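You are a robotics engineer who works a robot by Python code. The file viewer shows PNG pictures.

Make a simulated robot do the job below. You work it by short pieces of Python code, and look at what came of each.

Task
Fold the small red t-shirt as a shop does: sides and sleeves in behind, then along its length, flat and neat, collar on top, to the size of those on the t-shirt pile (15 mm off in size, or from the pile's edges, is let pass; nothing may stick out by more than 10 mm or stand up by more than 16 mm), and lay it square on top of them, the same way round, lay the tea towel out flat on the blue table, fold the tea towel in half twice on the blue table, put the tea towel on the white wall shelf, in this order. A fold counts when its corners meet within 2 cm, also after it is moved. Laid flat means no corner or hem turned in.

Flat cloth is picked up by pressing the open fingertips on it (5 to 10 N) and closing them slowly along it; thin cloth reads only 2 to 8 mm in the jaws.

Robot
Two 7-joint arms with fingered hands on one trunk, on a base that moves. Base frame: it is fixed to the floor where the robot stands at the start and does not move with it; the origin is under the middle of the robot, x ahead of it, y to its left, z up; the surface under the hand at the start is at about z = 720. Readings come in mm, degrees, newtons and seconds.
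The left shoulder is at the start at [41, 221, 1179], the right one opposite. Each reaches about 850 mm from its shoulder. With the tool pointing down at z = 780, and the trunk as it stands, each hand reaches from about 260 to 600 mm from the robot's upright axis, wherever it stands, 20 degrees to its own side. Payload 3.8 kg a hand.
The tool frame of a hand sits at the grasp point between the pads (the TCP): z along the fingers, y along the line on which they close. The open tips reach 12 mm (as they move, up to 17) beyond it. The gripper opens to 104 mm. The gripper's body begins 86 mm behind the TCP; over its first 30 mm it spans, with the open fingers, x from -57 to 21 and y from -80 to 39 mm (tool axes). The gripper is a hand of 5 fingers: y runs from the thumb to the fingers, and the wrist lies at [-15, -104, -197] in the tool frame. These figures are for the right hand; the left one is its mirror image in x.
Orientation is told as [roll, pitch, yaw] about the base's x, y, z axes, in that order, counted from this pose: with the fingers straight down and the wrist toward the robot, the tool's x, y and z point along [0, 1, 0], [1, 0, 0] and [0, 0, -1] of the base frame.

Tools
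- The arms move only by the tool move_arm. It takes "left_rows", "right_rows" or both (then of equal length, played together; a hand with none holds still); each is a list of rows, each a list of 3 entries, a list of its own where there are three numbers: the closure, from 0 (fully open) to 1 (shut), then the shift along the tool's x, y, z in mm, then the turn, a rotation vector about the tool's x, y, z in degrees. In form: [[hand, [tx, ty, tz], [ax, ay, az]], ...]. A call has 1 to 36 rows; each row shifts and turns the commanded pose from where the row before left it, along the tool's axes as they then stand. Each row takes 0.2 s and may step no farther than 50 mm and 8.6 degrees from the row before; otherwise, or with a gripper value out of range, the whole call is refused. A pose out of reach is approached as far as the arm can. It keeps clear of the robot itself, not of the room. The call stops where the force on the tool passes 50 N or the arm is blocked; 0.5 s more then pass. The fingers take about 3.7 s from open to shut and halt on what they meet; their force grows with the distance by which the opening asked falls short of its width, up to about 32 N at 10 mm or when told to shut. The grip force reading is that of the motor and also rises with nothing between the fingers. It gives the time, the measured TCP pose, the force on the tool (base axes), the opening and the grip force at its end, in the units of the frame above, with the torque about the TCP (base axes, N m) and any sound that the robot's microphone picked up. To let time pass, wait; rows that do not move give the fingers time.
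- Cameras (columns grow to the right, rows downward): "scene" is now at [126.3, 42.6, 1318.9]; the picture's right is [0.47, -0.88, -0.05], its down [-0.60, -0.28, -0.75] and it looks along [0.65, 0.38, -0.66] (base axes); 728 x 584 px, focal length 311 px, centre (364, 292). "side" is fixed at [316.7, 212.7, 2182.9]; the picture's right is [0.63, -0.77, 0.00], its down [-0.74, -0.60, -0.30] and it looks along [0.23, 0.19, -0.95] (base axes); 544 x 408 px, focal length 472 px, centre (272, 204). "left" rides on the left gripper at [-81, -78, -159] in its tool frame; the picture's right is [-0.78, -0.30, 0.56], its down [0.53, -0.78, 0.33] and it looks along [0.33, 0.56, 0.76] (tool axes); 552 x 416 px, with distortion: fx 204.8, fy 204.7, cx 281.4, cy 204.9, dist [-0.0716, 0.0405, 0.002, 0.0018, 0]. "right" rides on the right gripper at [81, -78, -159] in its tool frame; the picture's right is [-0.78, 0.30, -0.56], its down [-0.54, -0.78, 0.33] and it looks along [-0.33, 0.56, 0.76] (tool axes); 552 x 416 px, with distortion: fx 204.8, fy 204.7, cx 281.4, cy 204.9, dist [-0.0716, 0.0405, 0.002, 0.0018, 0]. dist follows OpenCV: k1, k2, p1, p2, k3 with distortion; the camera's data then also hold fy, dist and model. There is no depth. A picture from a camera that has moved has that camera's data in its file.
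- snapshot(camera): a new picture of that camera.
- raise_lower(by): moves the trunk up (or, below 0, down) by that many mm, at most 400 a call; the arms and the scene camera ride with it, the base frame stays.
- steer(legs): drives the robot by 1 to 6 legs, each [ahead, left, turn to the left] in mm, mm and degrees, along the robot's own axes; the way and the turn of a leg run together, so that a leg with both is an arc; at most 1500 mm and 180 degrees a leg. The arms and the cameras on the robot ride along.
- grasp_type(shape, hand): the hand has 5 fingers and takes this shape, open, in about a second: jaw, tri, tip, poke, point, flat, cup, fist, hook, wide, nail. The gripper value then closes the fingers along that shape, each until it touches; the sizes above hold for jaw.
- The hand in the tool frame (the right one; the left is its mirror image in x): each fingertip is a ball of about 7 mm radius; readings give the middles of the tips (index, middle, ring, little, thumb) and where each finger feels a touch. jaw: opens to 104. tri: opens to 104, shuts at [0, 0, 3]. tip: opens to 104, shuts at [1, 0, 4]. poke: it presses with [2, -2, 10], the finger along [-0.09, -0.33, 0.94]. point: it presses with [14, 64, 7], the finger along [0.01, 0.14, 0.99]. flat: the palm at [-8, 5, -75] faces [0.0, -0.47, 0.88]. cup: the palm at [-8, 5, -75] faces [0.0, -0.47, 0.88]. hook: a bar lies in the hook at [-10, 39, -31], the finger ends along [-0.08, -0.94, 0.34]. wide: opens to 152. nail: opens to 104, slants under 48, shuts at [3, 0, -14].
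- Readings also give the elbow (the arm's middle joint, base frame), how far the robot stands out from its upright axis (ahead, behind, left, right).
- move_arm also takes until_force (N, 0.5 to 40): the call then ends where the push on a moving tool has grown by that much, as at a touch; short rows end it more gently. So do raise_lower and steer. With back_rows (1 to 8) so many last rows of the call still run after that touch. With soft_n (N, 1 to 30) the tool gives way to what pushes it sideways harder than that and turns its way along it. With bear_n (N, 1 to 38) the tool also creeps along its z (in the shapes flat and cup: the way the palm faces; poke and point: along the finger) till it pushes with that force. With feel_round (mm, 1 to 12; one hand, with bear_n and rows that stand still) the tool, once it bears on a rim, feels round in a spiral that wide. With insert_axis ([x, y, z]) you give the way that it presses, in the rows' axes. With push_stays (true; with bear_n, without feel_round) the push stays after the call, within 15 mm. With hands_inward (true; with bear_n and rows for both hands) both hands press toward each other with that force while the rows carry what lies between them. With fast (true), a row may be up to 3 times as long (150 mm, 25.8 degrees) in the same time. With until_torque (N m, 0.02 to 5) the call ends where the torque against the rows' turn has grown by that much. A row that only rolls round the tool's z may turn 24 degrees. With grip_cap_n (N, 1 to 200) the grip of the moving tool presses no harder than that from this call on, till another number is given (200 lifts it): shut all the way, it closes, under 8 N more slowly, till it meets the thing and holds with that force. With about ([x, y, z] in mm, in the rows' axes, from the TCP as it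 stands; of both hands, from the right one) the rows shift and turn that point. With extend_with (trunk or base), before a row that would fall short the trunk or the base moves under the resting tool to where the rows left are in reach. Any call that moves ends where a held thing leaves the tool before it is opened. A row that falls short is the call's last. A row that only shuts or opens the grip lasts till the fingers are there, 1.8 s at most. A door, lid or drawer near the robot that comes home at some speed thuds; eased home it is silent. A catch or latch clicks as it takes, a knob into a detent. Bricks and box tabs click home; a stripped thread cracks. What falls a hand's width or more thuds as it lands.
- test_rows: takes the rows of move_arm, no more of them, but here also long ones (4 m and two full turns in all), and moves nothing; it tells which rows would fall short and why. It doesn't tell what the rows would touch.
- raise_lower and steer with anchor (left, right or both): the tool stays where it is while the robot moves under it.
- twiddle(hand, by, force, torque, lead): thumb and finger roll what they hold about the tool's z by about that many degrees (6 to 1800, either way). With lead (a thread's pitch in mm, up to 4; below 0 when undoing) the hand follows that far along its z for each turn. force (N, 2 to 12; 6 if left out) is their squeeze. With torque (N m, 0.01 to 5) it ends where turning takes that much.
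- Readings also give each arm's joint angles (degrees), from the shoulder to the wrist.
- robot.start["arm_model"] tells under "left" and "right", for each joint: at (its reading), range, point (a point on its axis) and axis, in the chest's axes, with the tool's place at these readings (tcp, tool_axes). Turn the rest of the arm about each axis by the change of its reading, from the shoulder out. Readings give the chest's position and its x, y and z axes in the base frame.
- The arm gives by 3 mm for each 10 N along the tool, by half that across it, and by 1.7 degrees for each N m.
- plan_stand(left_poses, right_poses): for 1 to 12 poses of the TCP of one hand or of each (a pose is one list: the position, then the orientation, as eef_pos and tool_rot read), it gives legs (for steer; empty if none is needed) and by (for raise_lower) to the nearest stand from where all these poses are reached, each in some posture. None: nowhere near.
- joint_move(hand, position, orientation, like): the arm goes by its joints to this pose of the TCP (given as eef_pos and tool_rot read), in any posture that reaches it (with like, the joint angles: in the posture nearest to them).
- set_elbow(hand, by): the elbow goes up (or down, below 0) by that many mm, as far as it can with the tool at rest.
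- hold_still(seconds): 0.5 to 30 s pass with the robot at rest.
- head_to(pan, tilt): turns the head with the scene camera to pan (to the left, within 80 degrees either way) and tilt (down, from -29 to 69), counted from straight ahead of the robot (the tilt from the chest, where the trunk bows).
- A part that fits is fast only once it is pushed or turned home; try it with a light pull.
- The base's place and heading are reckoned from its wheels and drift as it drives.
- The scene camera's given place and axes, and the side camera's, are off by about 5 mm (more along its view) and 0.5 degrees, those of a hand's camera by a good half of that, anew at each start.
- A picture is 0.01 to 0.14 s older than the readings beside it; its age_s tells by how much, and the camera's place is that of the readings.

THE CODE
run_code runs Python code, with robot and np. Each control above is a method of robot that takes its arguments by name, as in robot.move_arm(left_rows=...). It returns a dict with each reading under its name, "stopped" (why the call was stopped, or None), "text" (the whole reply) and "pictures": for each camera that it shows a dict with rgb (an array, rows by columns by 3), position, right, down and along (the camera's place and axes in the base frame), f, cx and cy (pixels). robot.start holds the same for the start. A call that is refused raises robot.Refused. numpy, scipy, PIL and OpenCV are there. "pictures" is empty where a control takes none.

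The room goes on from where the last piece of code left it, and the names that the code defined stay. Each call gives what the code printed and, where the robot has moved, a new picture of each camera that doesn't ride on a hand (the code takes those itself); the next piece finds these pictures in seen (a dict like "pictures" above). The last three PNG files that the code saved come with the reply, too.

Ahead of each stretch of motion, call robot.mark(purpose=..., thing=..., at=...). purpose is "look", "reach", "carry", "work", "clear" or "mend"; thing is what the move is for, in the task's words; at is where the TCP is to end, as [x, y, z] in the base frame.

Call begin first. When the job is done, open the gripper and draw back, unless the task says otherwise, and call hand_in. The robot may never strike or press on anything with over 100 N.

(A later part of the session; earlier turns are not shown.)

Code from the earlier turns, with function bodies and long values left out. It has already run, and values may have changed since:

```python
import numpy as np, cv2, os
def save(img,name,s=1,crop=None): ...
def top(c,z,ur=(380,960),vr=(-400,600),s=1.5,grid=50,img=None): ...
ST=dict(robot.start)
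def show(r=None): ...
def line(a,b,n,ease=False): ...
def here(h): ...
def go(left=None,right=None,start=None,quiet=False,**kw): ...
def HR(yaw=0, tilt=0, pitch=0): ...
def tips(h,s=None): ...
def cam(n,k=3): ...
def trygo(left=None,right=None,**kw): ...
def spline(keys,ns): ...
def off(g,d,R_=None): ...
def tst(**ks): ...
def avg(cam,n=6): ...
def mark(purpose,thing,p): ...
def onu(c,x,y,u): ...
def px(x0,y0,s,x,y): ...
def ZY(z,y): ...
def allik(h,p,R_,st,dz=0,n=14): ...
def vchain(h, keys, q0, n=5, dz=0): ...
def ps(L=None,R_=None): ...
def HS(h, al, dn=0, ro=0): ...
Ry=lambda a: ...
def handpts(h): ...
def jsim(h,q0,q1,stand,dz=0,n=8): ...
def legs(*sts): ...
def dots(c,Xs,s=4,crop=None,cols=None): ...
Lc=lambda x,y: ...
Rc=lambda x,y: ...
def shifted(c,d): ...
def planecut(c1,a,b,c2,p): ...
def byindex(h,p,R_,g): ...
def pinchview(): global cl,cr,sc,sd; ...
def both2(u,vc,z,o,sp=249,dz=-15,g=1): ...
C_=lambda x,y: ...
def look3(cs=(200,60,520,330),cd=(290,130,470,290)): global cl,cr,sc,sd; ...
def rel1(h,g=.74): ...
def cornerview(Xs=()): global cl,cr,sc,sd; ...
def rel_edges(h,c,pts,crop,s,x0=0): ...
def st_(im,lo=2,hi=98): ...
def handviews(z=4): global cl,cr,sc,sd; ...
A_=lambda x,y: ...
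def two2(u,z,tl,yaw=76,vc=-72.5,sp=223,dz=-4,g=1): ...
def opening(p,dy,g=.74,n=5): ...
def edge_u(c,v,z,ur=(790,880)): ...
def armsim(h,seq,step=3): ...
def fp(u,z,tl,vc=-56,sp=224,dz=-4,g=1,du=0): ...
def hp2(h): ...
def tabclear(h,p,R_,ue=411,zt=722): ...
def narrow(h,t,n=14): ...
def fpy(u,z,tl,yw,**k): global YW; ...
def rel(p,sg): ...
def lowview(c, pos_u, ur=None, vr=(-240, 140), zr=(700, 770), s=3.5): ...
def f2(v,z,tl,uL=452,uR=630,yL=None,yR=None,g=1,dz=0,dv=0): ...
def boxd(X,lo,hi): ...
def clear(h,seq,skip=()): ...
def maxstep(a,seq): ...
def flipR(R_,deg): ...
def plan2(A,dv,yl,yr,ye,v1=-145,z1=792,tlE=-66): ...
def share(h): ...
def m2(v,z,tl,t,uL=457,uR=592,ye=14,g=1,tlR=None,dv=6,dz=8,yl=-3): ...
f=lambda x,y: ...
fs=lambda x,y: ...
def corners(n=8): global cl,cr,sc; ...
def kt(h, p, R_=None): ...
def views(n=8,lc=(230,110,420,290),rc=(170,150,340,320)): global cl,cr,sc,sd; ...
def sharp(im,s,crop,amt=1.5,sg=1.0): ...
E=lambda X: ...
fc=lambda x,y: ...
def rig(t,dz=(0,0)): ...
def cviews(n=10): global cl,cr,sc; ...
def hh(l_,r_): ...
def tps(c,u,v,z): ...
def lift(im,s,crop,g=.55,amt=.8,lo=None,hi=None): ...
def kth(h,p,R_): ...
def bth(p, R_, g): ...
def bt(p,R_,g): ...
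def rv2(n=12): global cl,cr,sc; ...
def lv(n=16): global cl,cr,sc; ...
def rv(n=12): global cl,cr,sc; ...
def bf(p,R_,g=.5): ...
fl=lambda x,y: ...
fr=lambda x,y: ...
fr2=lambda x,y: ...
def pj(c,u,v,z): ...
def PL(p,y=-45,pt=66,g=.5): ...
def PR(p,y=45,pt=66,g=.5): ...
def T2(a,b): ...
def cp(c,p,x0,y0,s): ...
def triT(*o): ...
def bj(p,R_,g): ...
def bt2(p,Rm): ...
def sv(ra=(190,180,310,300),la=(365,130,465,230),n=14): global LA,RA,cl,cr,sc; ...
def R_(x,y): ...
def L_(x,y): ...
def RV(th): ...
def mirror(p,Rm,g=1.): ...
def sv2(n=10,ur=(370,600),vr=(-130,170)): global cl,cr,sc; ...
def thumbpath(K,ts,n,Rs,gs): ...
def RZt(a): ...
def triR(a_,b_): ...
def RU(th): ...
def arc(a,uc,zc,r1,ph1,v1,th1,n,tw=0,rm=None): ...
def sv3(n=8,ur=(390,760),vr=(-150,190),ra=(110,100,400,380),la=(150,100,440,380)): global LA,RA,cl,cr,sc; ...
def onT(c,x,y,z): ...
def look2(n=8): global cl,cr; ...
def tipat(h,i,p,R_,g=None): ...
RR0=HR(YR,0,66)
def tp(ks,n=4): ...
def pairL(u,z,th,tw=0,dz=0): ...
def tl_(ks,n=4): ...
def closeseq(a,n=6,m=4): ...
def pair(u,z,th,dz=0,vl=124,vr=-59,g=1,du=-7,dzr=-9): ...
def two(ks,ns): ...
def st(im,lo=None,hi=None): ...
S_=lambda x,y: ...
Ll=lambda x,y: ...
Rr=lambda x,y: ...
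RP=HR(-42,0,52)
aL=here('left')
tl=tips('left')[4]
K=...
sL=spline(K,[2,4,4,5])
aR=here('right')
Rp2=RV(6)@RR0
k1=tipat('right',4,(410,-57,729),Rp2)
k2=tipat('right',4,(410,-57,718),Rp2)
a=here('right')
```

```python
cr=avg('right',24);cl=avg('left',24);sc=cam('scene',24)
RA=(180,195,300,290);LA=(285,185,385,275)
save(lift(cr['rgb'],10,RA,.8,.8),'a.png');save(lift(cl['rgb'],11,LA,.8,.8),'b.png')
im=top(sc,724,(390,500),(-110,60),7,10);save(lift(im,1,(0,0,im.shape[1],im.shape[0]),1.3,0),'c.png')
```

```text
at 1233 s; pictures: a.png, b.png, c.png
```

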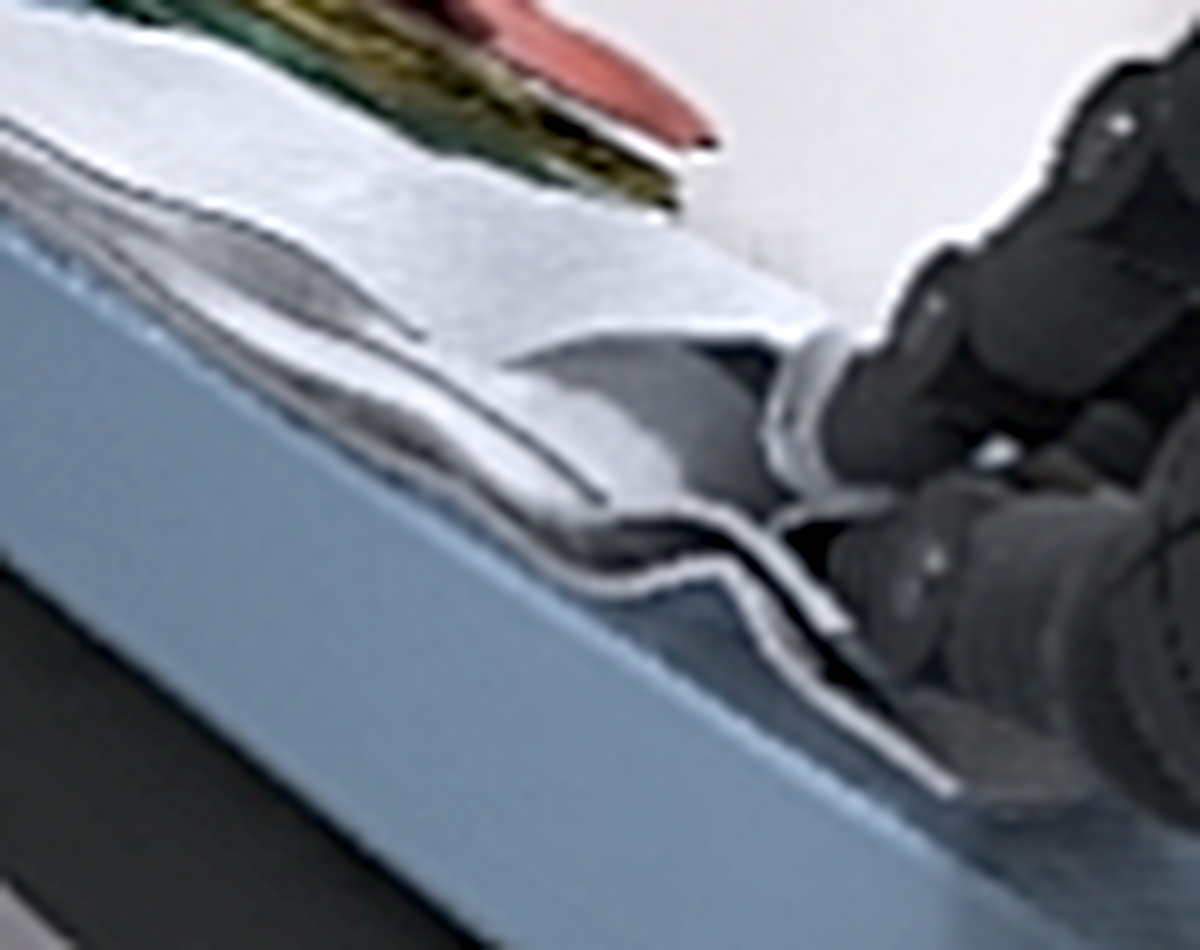

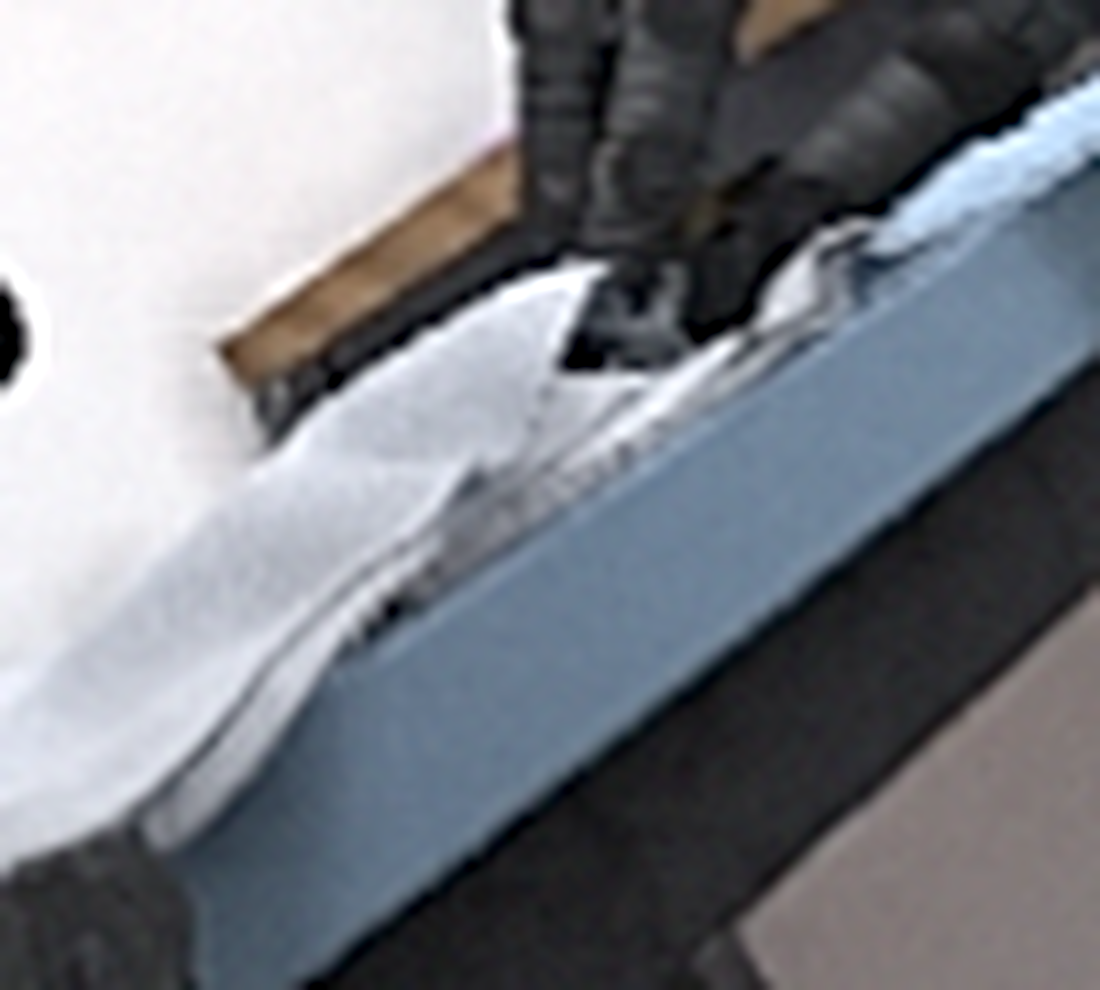

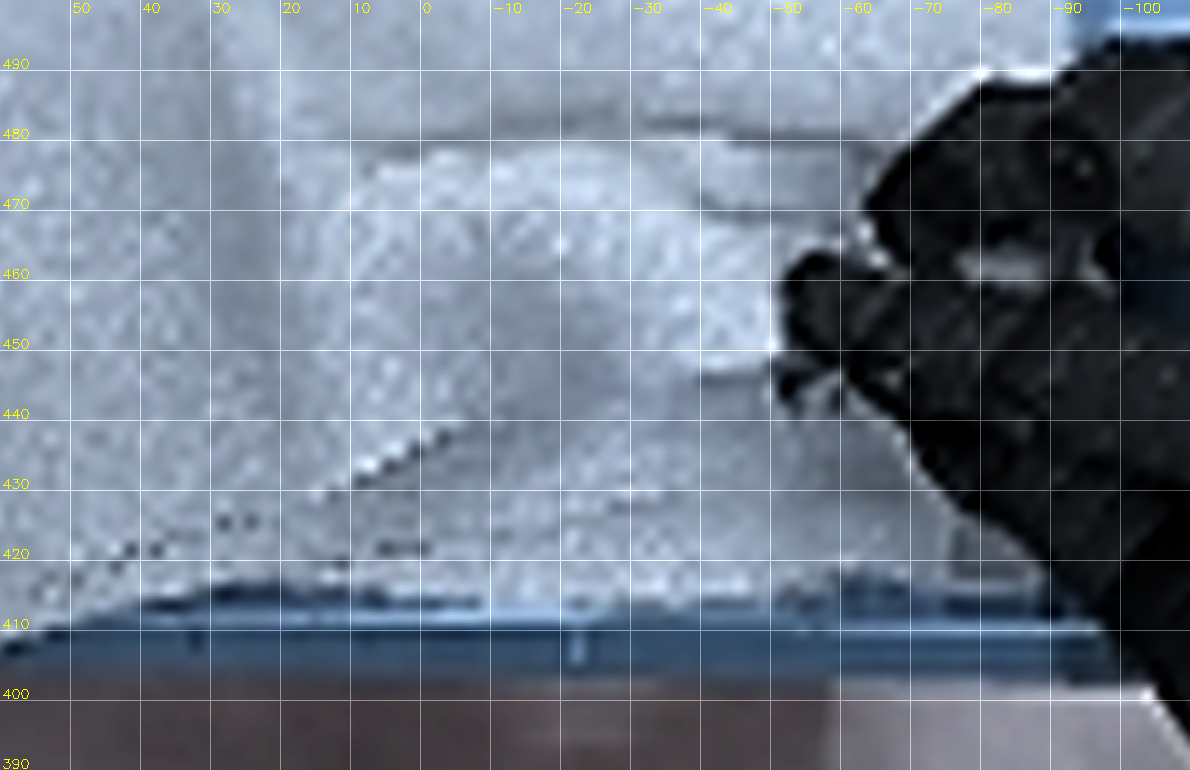

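```python
Rp=HR(-42,0,52)
kp=bj((420,-6,732),Rp,.72)
print(kp[0].round(1),'cam',(kp[0]+Rp@np.array([-81,-78,-159])).round())
aL=here('left');tl=(tips('left')-aL[0])@aL[1]
print(tl.round(1))
def tipsg(h,k):
    g=k[2];w=np.interp(g,[0,.08,.15,.72,.78,1],[99,95.5,88,29,23,0]);s=1 if h=='right' else -1
    P=np.array([[6*s,7+w/2,4],[-11*s,7+w/2,4],[-27*s,8+w/2,0],[-42*s,10+w/2,-14],[0,-7.5-w/2,2.8]])
    return k[0]+P@k[1].T
print(tipsg('left',kp).round())
aR=here('right')
for d in [(0,0,0),(-10,0,30),(-25,0,35),(-30,4,20),(-24,4,0)]:
    k=off(aR,d);T=tipsg('right',k);L=tipsg('left',kp)
    print(d,np.linalg.norm(T[:,None]-L[None],axis=2).min().round(1))
print(clear('left',[kp]))
print(tst(left=[bj((366,108,738),HR(-52,0,62),.62),bj((385,45,750),HR(-46,0,55),.7),kp]))
```

```text
[428.4 -13.6 751.1] cam [245.  42. 787.]
[[ -6.8  27.6   3.9]
 [ 10.7  28.8   3.5]
 [ 28.5  27.8   0.4]
 [ 42.9  30.9 -11.8]
 [ -0.1 -30.1   3.1]]
[[437. -29. 766.]
 [448. -16. 766.]
 [457.  -3. 769.]
 [460.  15. 779.]
 [420.  -6. 732.]]
(0, 0, 0) 41.1
(-10, 0, 30) 29.5
(-25, 0, 35) 32.7
(-30, 4, 20) 30.9
(-24, 4, 0) 37.8
{'table': (14, 0, 1)}
every row is in reach
at 1233 s; pictures: scene, side
```

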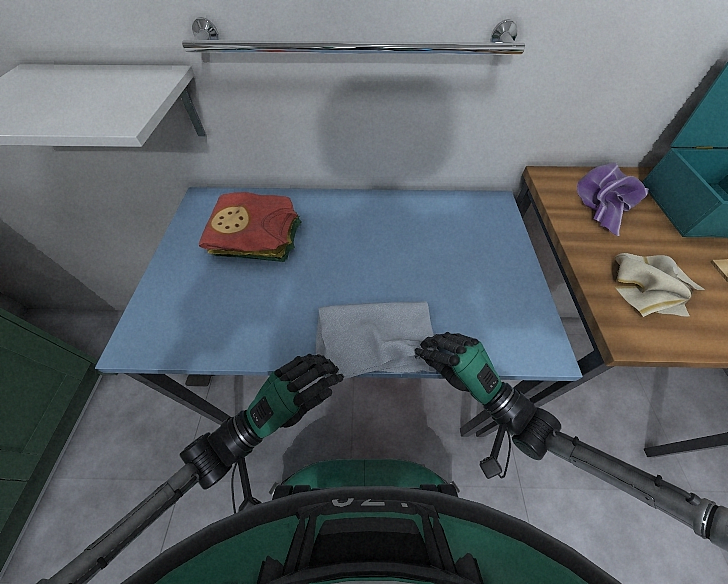

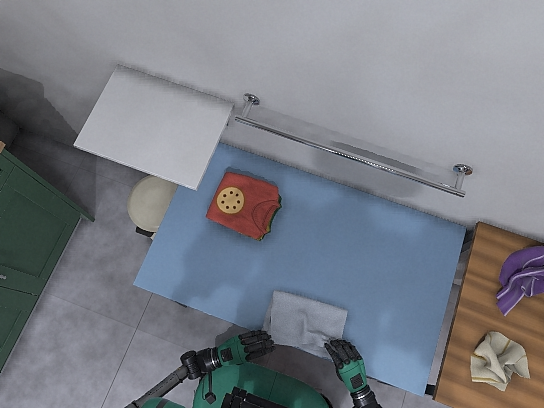

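```python
mark('work','tea towel',(415,-10,757))
L=spline([here('left'),bj((366,106,735),HR(-52,0,62),.62),bj((384,45,746),HR(-46,0,55),.7),bj((404,-3,739),Rp,.72)],[3,4,4])
aR=here('right')
R=[aR]*3+line(aR,off(aR,(-6,-1,32),RV(8)@aR[1]),8,True)
r=trygo(L,R);print(tips('left').round(1)[4],tips('right').round(1)[4]);sv3(10,(370,600),(-130,180))
```

```text
t 1236.2 stopped None
  left T [412.3 -11.2 758.1] rpyT [ -0.  -52.4 -42.2] F [ 0.9 -2.   0.7] w 30.0 gf 0.0 q [-24.  11. -29. 104. -40.  20.  33.] elb [  0. 309. 920.]
  right T [443.  -68.3 765.7] rpyT [ 17.5 -54.8  30.8] F [-0.8  0.1  0.3] w 0.0 gf 3.6 q [ -6.  56. -46. 102.  32.  40.  10.] elb [ 113. -403. 1003.]
[403.5  -3.4 737.4] [440.2 -69.1 755.5]
at 1236 s; pictures: scene, side, a.png, b.png, c.png
```

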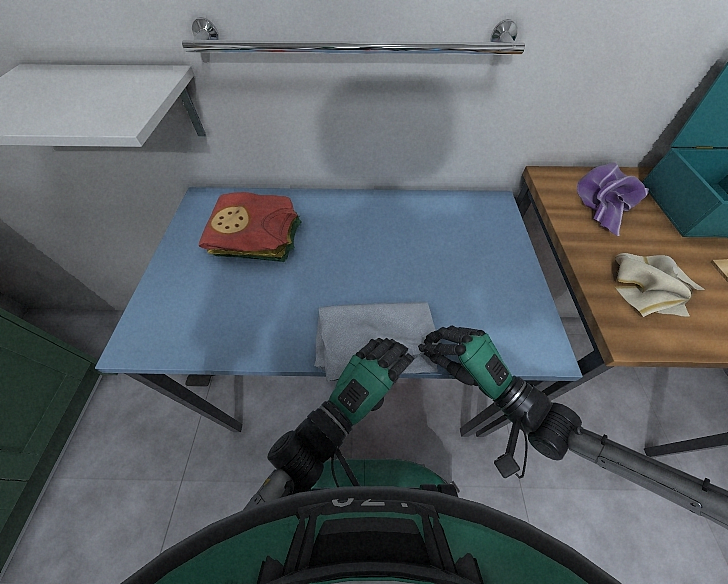

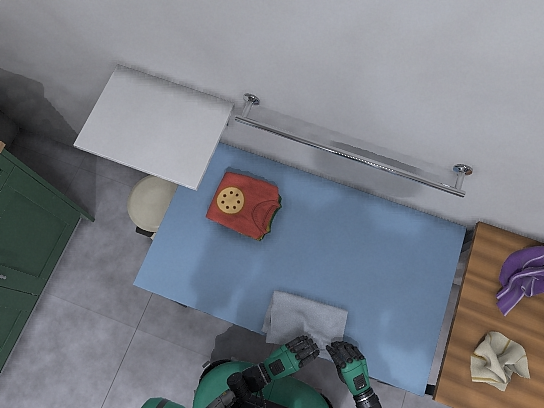

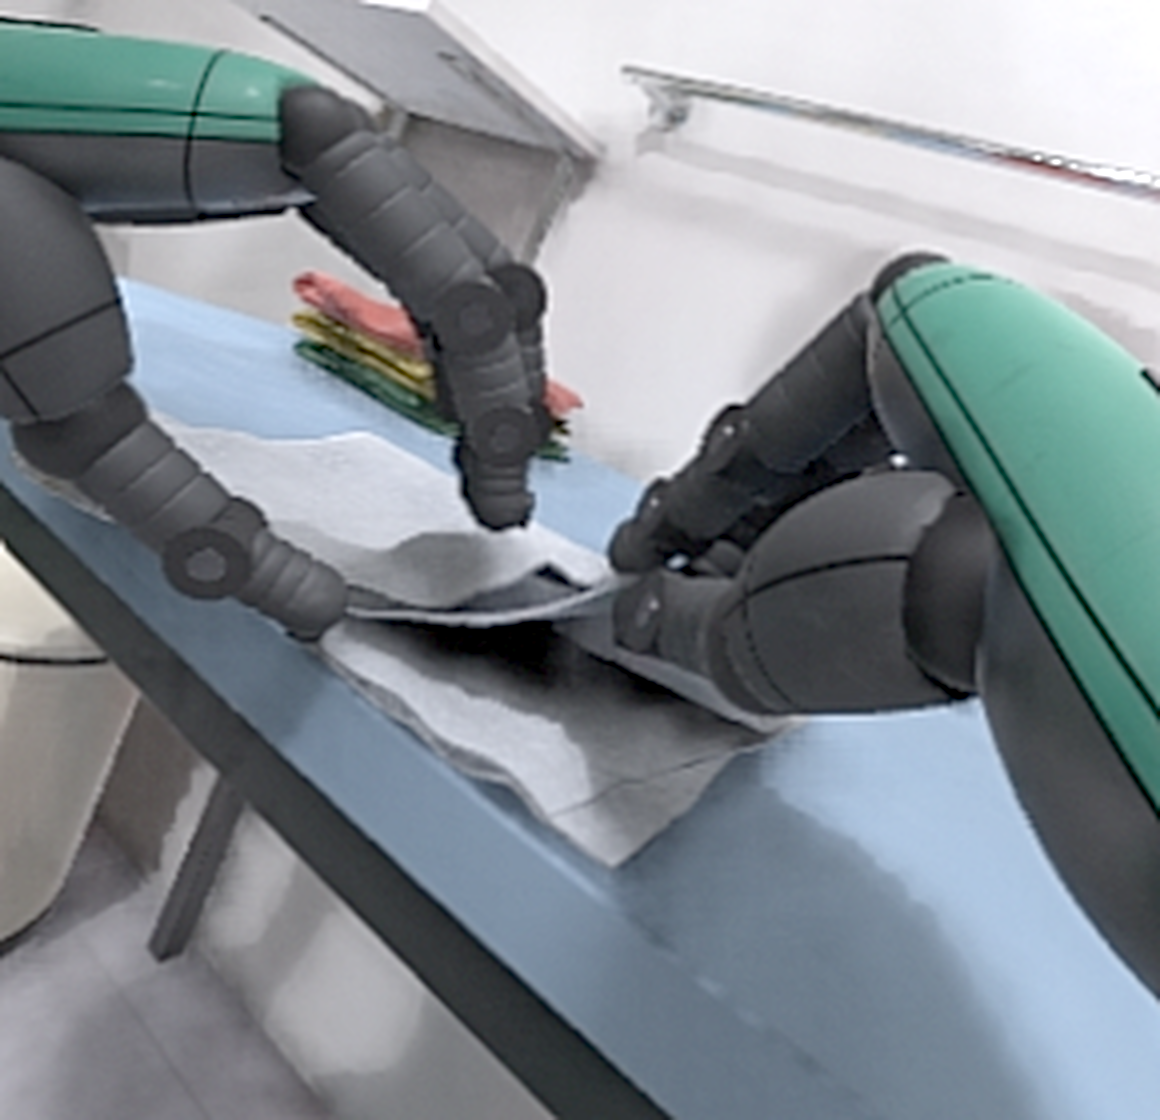

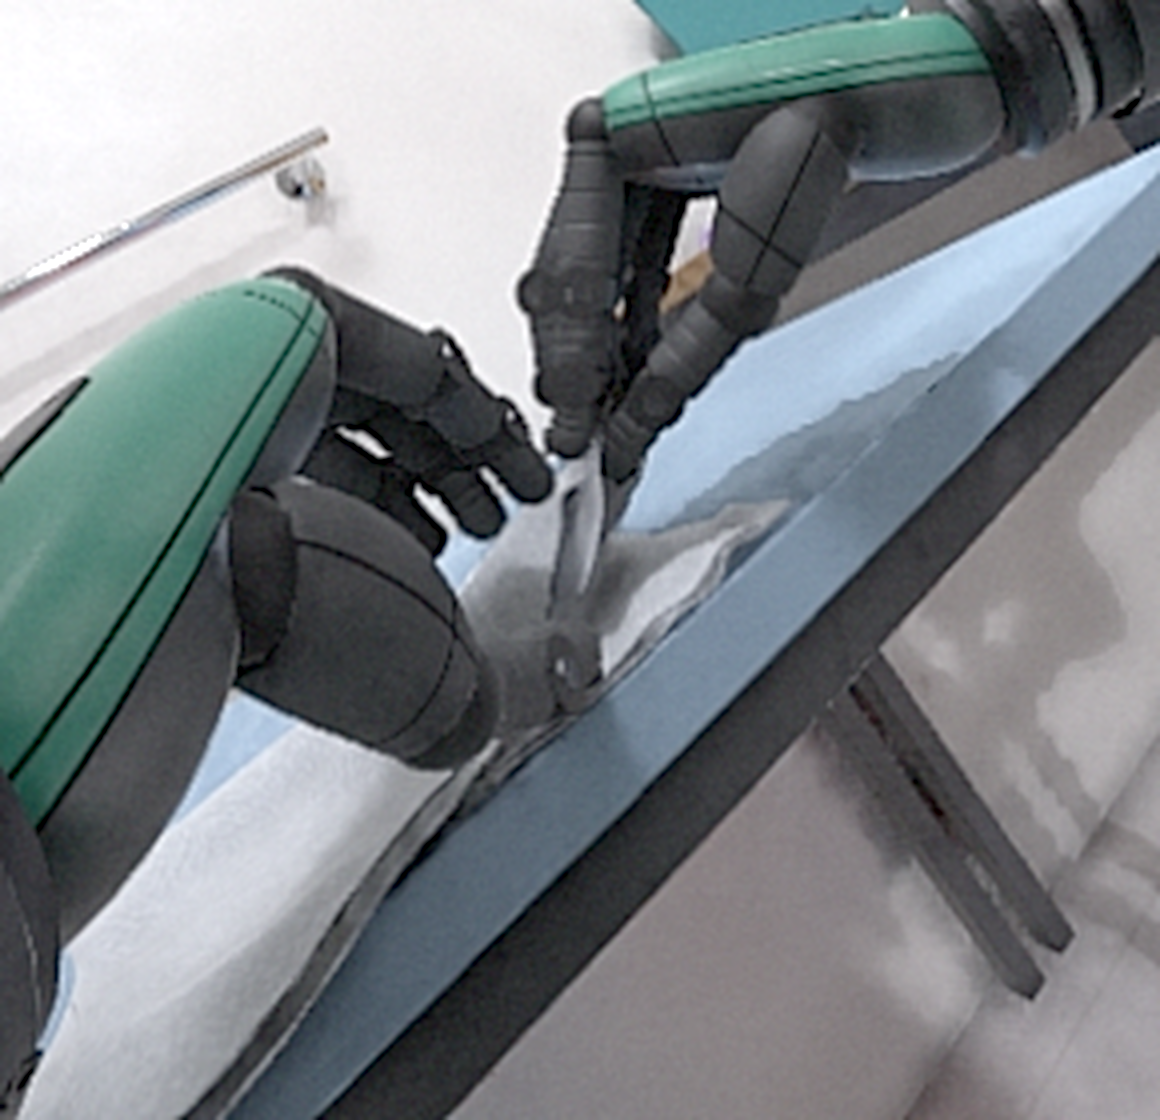

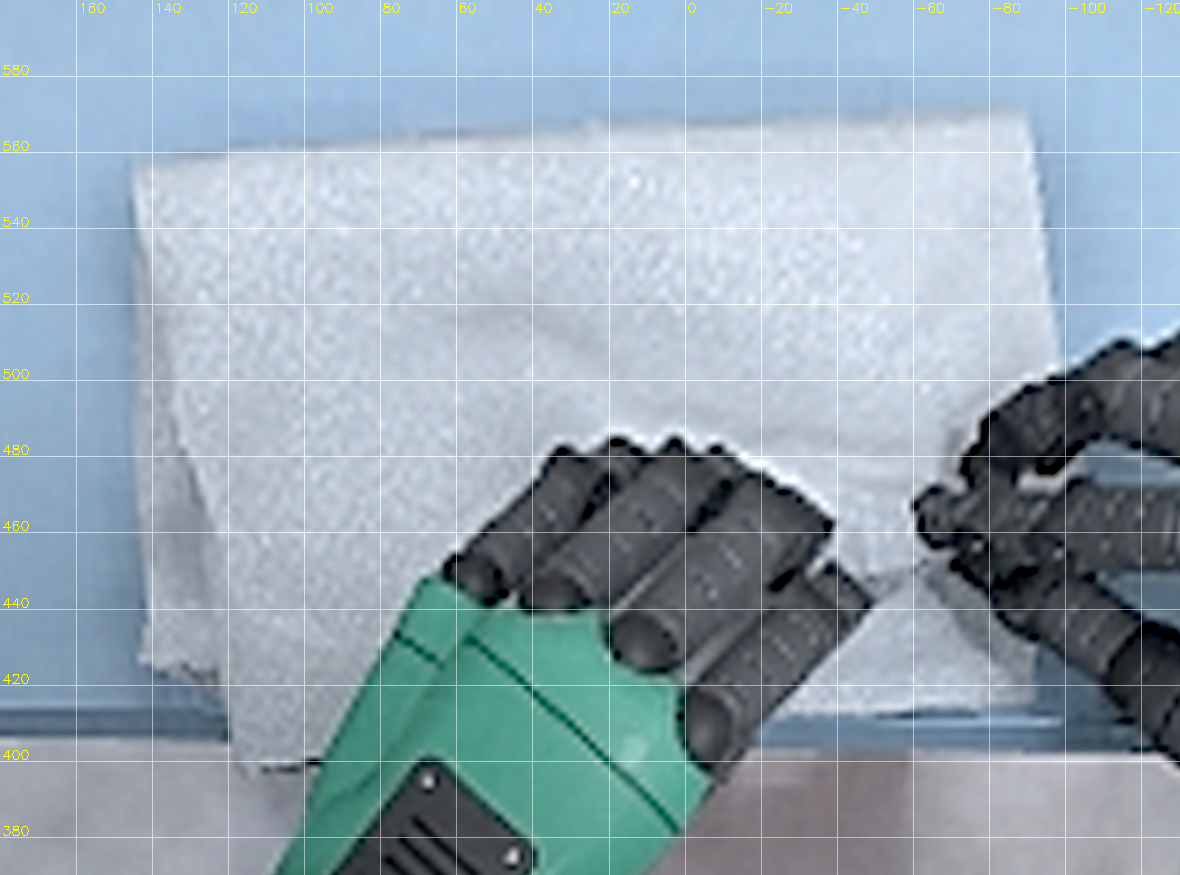

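```python
def r4(x,y): return (cr,*px(RA[0],RA[1],4,x,y))
def l4(x,y): return (cl,*px(LA[0],LA[1],4,x,y))
def edge3(pr,pl,n=40):
    # match polyline points of the right picture to a polyline of the left picture
    pl=np.array(pl,float);t=np.linspace(0,len(pl)-1,200);Q=np.c_[np.interp(t,range(len(pl)),pl[:,0]),np.interp(t,range(len(pl)),pl[:,1])]
    for p in pr:
        res=[triT(r4(*p),l4(*q)) for q in Q];j=int(np.argmin([np.sum(e) for _,e in res]));print(p,Q[j].round(),res[j])
print('left thumb',triT(r4(318,603),l4(575,690)))
print('right thumb',triT(r4(640,615),l4(622,455)))
print('B corner',triT(r4(616,864),l4(790,502)))
for p in [(350,612),(400,618),(450,622),(500,619),(550,608),(600,590)]:
    print(p,[onu(*r4(*p),u) for u in (420,428,436)])
for p in [(330,660),(400,715),(470,760),(550,818),(616,864)]:
    print(p,onT(*r4(*p),720))
```

```text
left thumb (array([410.8,  -3.2, 727.8]), [4.1, 4.1])
right thumb (array([444.6, -65.1, 757.8]), [5.5, 5.5])
B corner (array([423.6, -91.9, 718.7]), [6.9, 6.9])
(350, 612) [array([420.        ,  -4.63711742, 721.48550309]), array([428.        ,   2.43934571, 717.24114074]), array([436.        ,   9.51580883, 712.99677839])]
(400, 618) [array([420.        , -19.60082787, 728.00974024]), array([428.        , -13.30065026, 724.10384145]), array([436.        ,  -7.00047265, 720.19794267])]
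(450, 622) [array([420.        , -33.29115658, 734.45238138]), array([428.        , -27.70120415, 730.88071314]), array([436.        , -22.11125172, 727.3090449 ])]
(500, 619) [array([420.        , -45.33149467, 741.78825687]), array([428.        , -40.36616942, 738.59715827]), array([436.        , -35.40084416, 735.40605967])]
(550, 608) [array([420.        , -55.83143312, 750.16075121]), array([428.        , -51.41082237, 747.40399984]), array([436.        , -46.99021162, 744.64724846])]
(600, 590) [array([420.        , -65.07460013, 759.34605268]), array([428.        , -61.13350525, 757.06581524]), array([436.        , -57.19241038, 754.7855778 ])]
(330, 660) [401.  -21.6 720. ]
(400, 715) [401.8 -43.9 720. ]
(470, 760) [405.1 -61.6 720. ]
(550, 818) [406.6 -81.9 720. ]
(616, 864) [408.1 -97.2 720. ]
at 1236 s; pictures: none, as the robot has not moved
```

```python
Rp=HR(-38,0,52)
k1=bj((419.5,-12,736),Rp,.72);print('cam',(k1[0]+Rp@np.array([-81,-78,-159])).round())
mark('work','tea towel',k1[0]-[0,0,6])
aR=here('right')
L=spline([here('left'),bj((411,-12,738),Rp,.72),k1],[2,2])
r=trygo(L,line(aR,off(aR,(0,0,5)),4),quiet=True)
a=here('left');r=go(left=line(k1,off(k1,(0,0,-11)),4),until_force=2.5)
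print(tips('left').round(1)[4],tips('right').round(1)[4]);sv3(10,(370,600),(-130,180))
```

```text
cam [242.  24. 791.]
NOT MOVED: left hand would fall short: row 2 (row 2: the arm would meet the robot's body; short by 5.0 mm and 2.0 degrees; another posture of the arm reaches the last pose; with extend_with the robot looks for a place from which the rows are in reach)
left fingertips at the last pose, as now bent (base frame): [[431.0, 119.0, 769.0], [436.0, 135.0, 769.0], [439.0, 152.0, 773.0], [436.0, 169.0, 782.0], [406.0, 134.0, 735.0]]
right fingertips at the last pose, as now bent (base frame): [[444.0, 96.0, 773.0], [461.0, 88.0, 769.0], [473.0, 78.0, 766.0], [484.0, 62.0, 772.0], [446.0, 87.0, 761.0]]
t 1238.5 stopped None
  left T [427.8 -18.4 752. ] rpyT [  0.  -51.7 -38.2] F [ 0.8 -1.4  1.3] w 30.0 gf 0.0 q [-18.  14. -36. 101.  -3.  15.  -1.] elb [ 25. 322. 912.]
  right T [443.1 -68.3 765.9] rpyT [ 17.5 -54.8  30.8] F [-0.4  0.1  0.3] w 0.0 gf 4.1 q [ -6.  56. -46. 102.  32.  40.  10.] elb [ 113. -403. 1003.]
[418.3 -11.  731.5] [440.3 -69.2 755.7]
at 1239 s; pictures: scene, side, a.png, b.png, c.png
```

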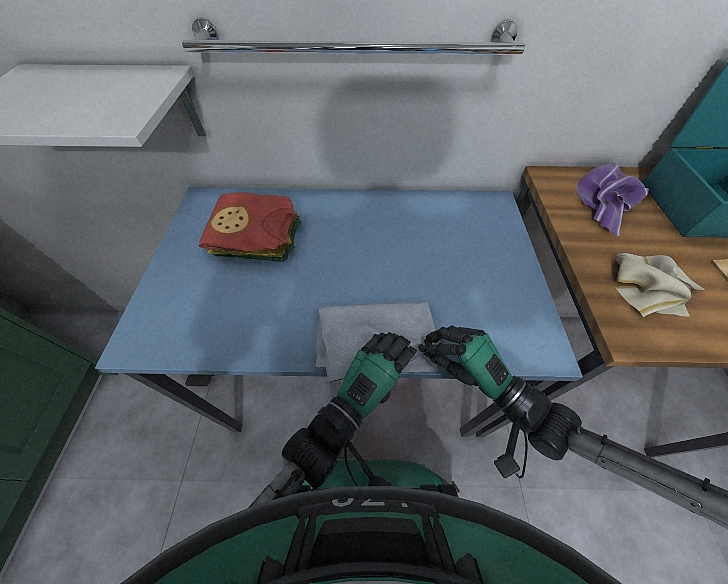

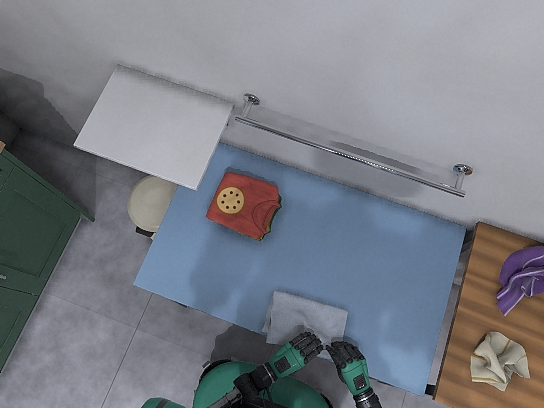

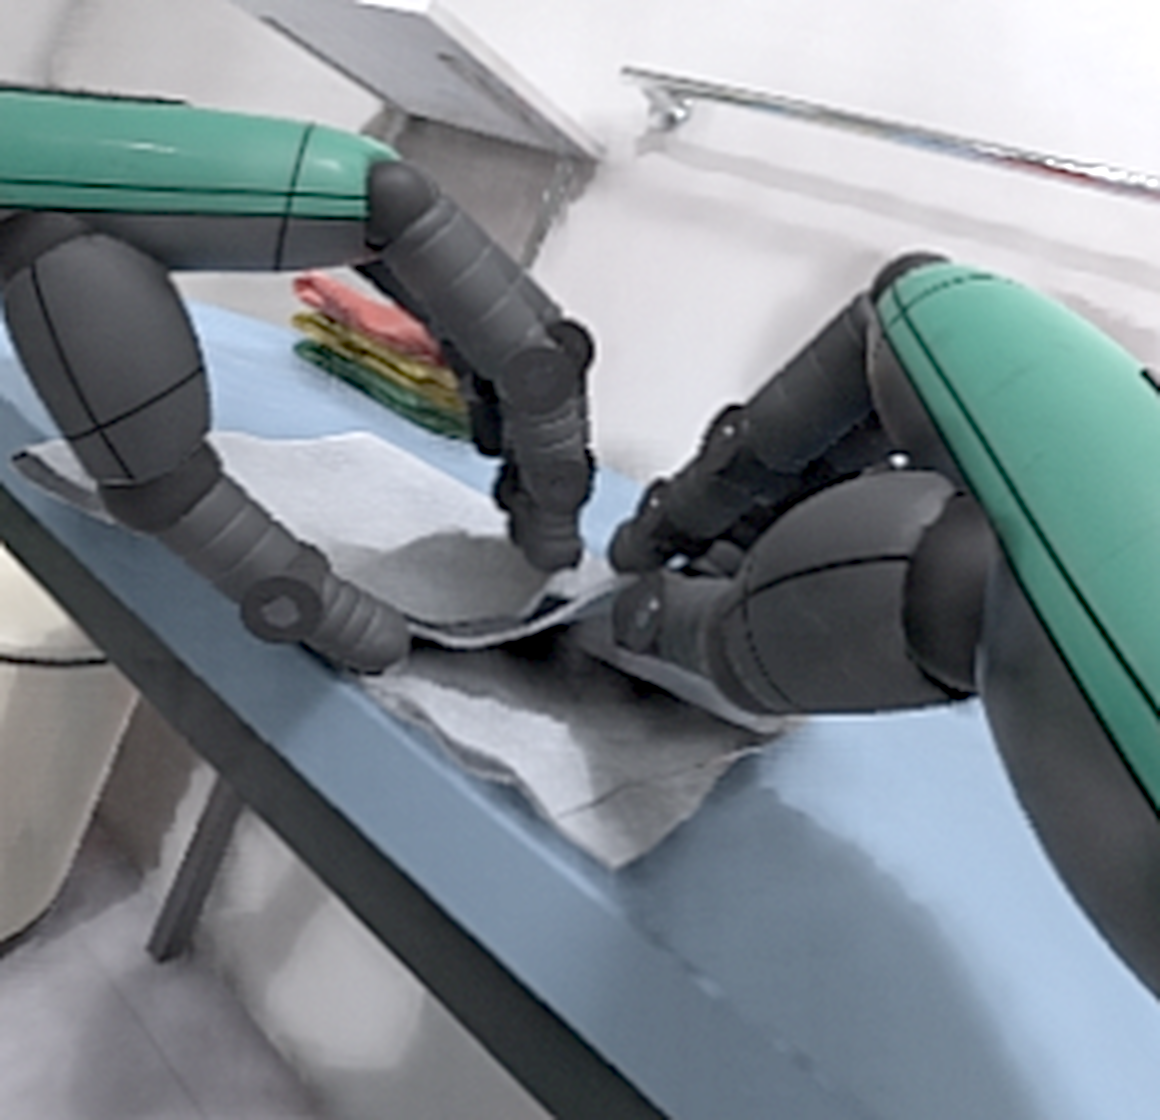

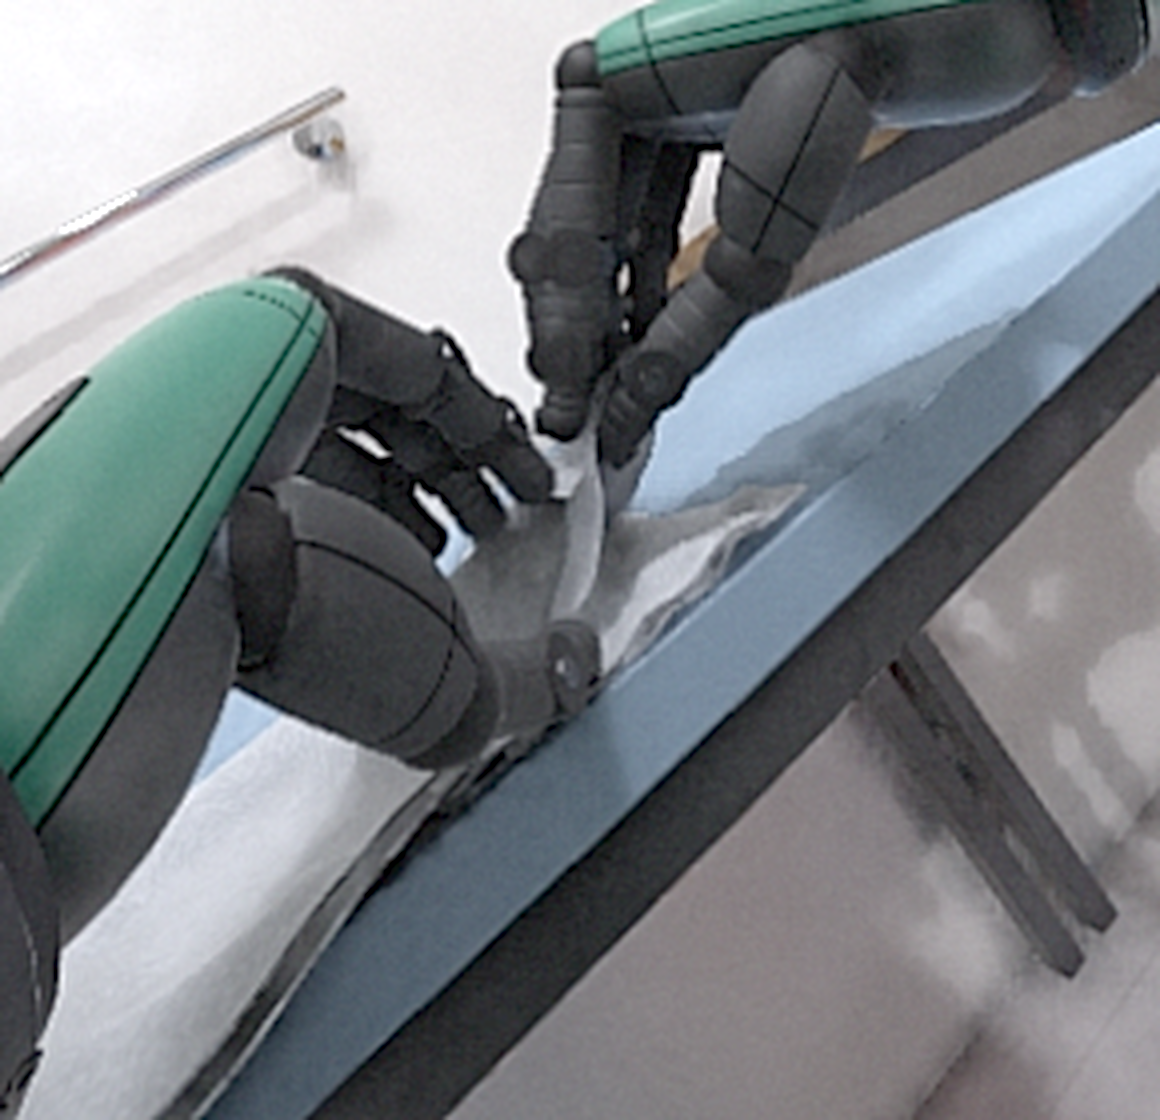

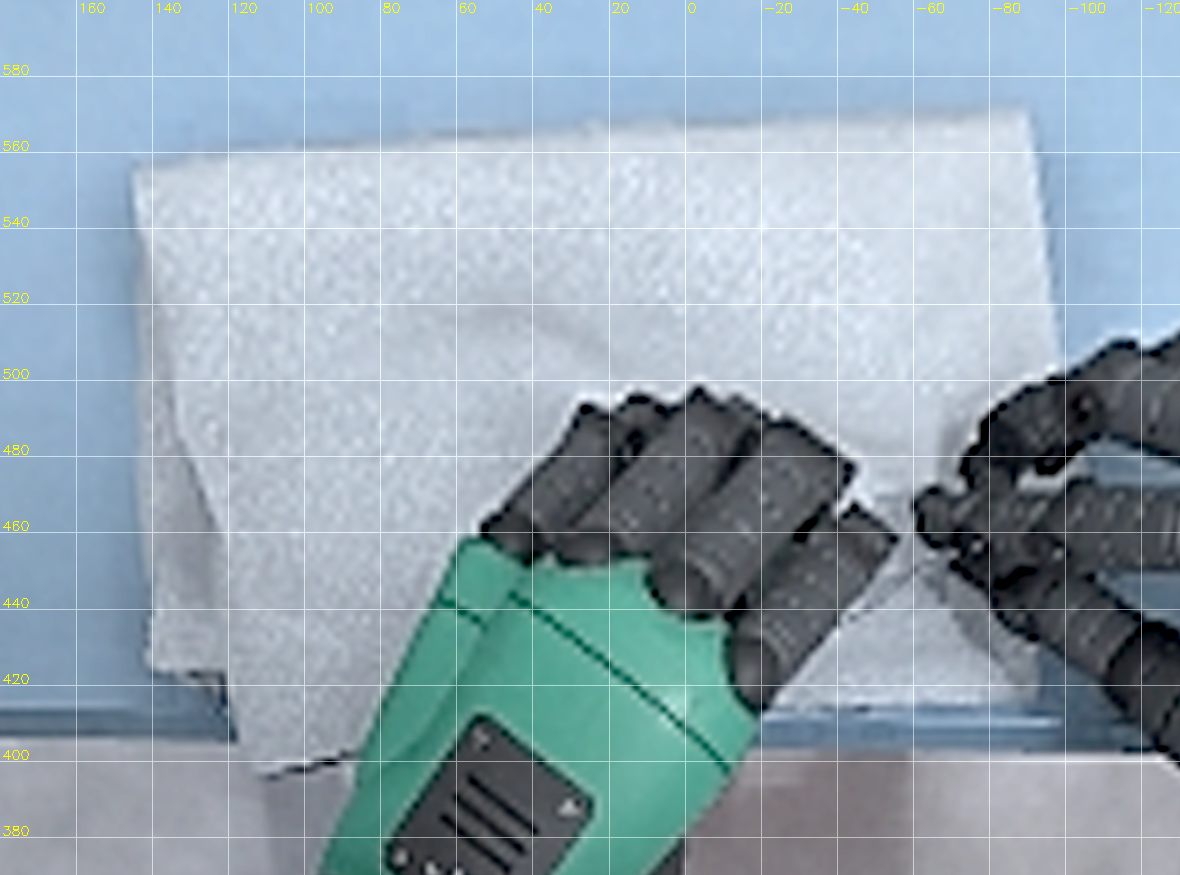

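```python
print(r['text'][:1500])
RA=(160,205,280,325);save(lift(cr['rgb'],10,RA,.8,.8),'a.png')
```

```text
time: 1238.5
left_eef_pos: [416.8, 130.2, 752.0]
left_tool_rot: [0.0, -51.7, -18.2]
left_force: [1.2, -1.1, 1.3]
left_moment: [0.06, 0.15, 0.1]
left_grip_width: 30.0
left_grip_force: 0.0
left_shape: jaw
left_fingertips: [[-5.9, 22.1, 4.0], [11.4, 21.9, 4.5], [27.8, 23.5, -0.4], [42.9, 24.8, -11.8], [-0.1, -23.6, 3.2]]
left_joint angles: [-18.4, 13.7, -35.8, 101.3, -3.4, 14.8, -0.6]
left_elbow: [-78.0, 312.0, 912.0]
right_eef_pos: [448.2, 88.5, 765.9]
right_tool_rot: [17.5, -54.8, 50.8]
right_force: [-0.4, 0.0, 0.3]
right_moment: [-0.07, 0.01, -0.07]
right_grip_width: 0.0
right_grip_force: 4.1
right_shape: jaw
right_fingertips: [[6.9, 2.9, 3.1], [-12.1, 2.9, 3.9], [-28.0, -0.3, 1.0], [-43.8, 2.2, -12.4], [-0.4, -10.0, 3.6]]
right_joint angles: [-5.5, 56.1, -46.1, 101.6, 32.1, 39.8, 9.7]
right_elbow: [253.0, -339.1, 1002.9]
left joints allow a turn about the tool's z of: [140.0, 0.0]
trunk travel left (down, up): [-260.0, 197.0]
robot x, y, heading: [72.5, 73.5, 20.5]
stands out: [390.0, 380.0, 360.0, 530.0]
chest position: [71.9, 75.4, 1187.8]
chest axes: [[0.9313, 0.3494, -0.1028], [-0.3513, 0.9363, 0.0001], [0.0963, 0.036, 0.9947]]
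head pan, tilt: [-0.1, 49.9]
stops so far: 1
at 1239 s; pictures: a.png
```

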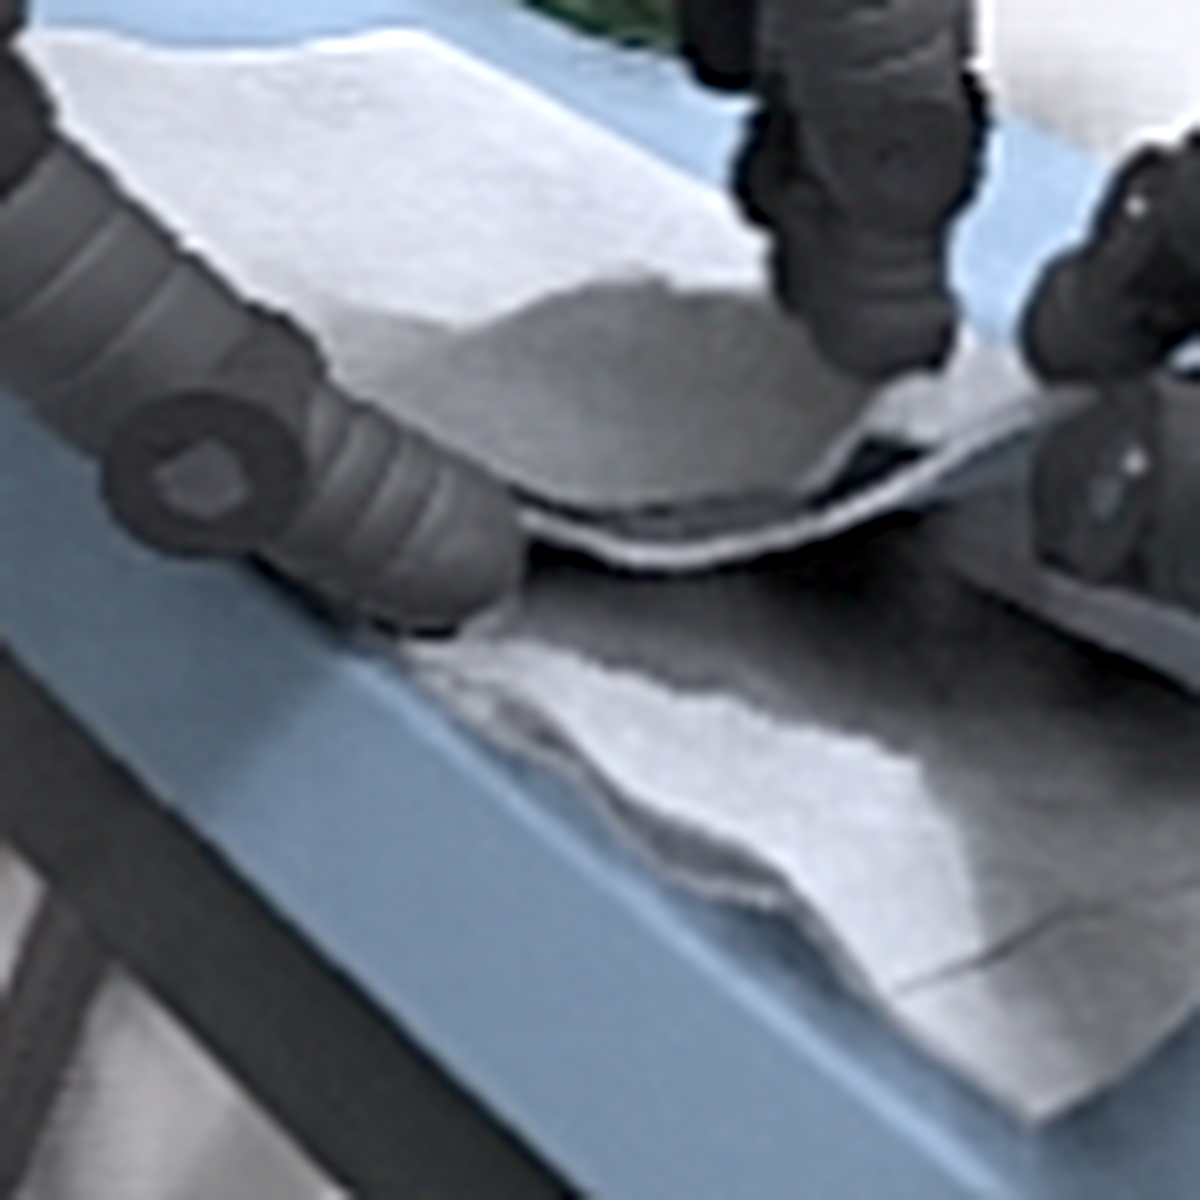

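```python
print(r['stopped'])
a=here('left');print(tst(left=[off(a,(0,0,-4))]))
print(tst(left=[off(a,(3,0,-4))]))
```

```text
None
every row is in reach
every row is in reach
at 1239 s; pictures: scene, side
```

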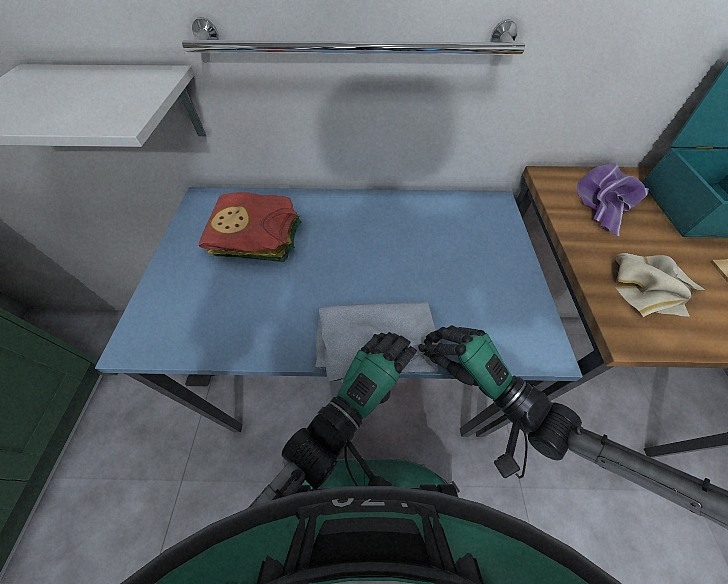

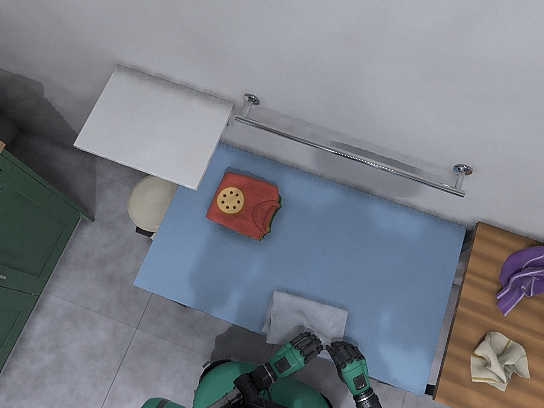

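```python
a=here('left');r=trygo(left=line(a,off(a,(1.5,0,-5)),4),until_force=2.5)
print(tips('left').round(1)[4],ST.get('left_touch'));print(r['text'][:200])
```

```text
t 1239.5 stopped None
  left T [427.7 -18.3 751.9] rpyT [  0.  -51.7 -38.2] F [ 0.7 -1.5  1.3] w 30.0 gf 0.1 q [-18.  14. -36. 101.  -3.  15.  -0.] elb [ 25. 322. 912.]
  right T [443.1 -68.2 765.9] rpyT [ 17.5 -54.8  30.8] F [-0.3 -0.1  0.3] w 0.0 gf 3.9 q [ -6.  56. -46. 102.  32.  40.  10.] elb [ 113. -403. 1003.]
[418.9 -11.6 733.2] None
time: 1239.5
left_eef_pos: [416.7, 130.2, 751.9]
left_tool_rot: [0.0, -51.7, -18.2]
left_force: [1.2, -1.2, 1.3]
left_moment: [0.05, 0.16, 0.09]
left_grip_width: 30.0
left_grip_force: 0.1
left_shape:
at 1240 s; pictures: scene, side
```

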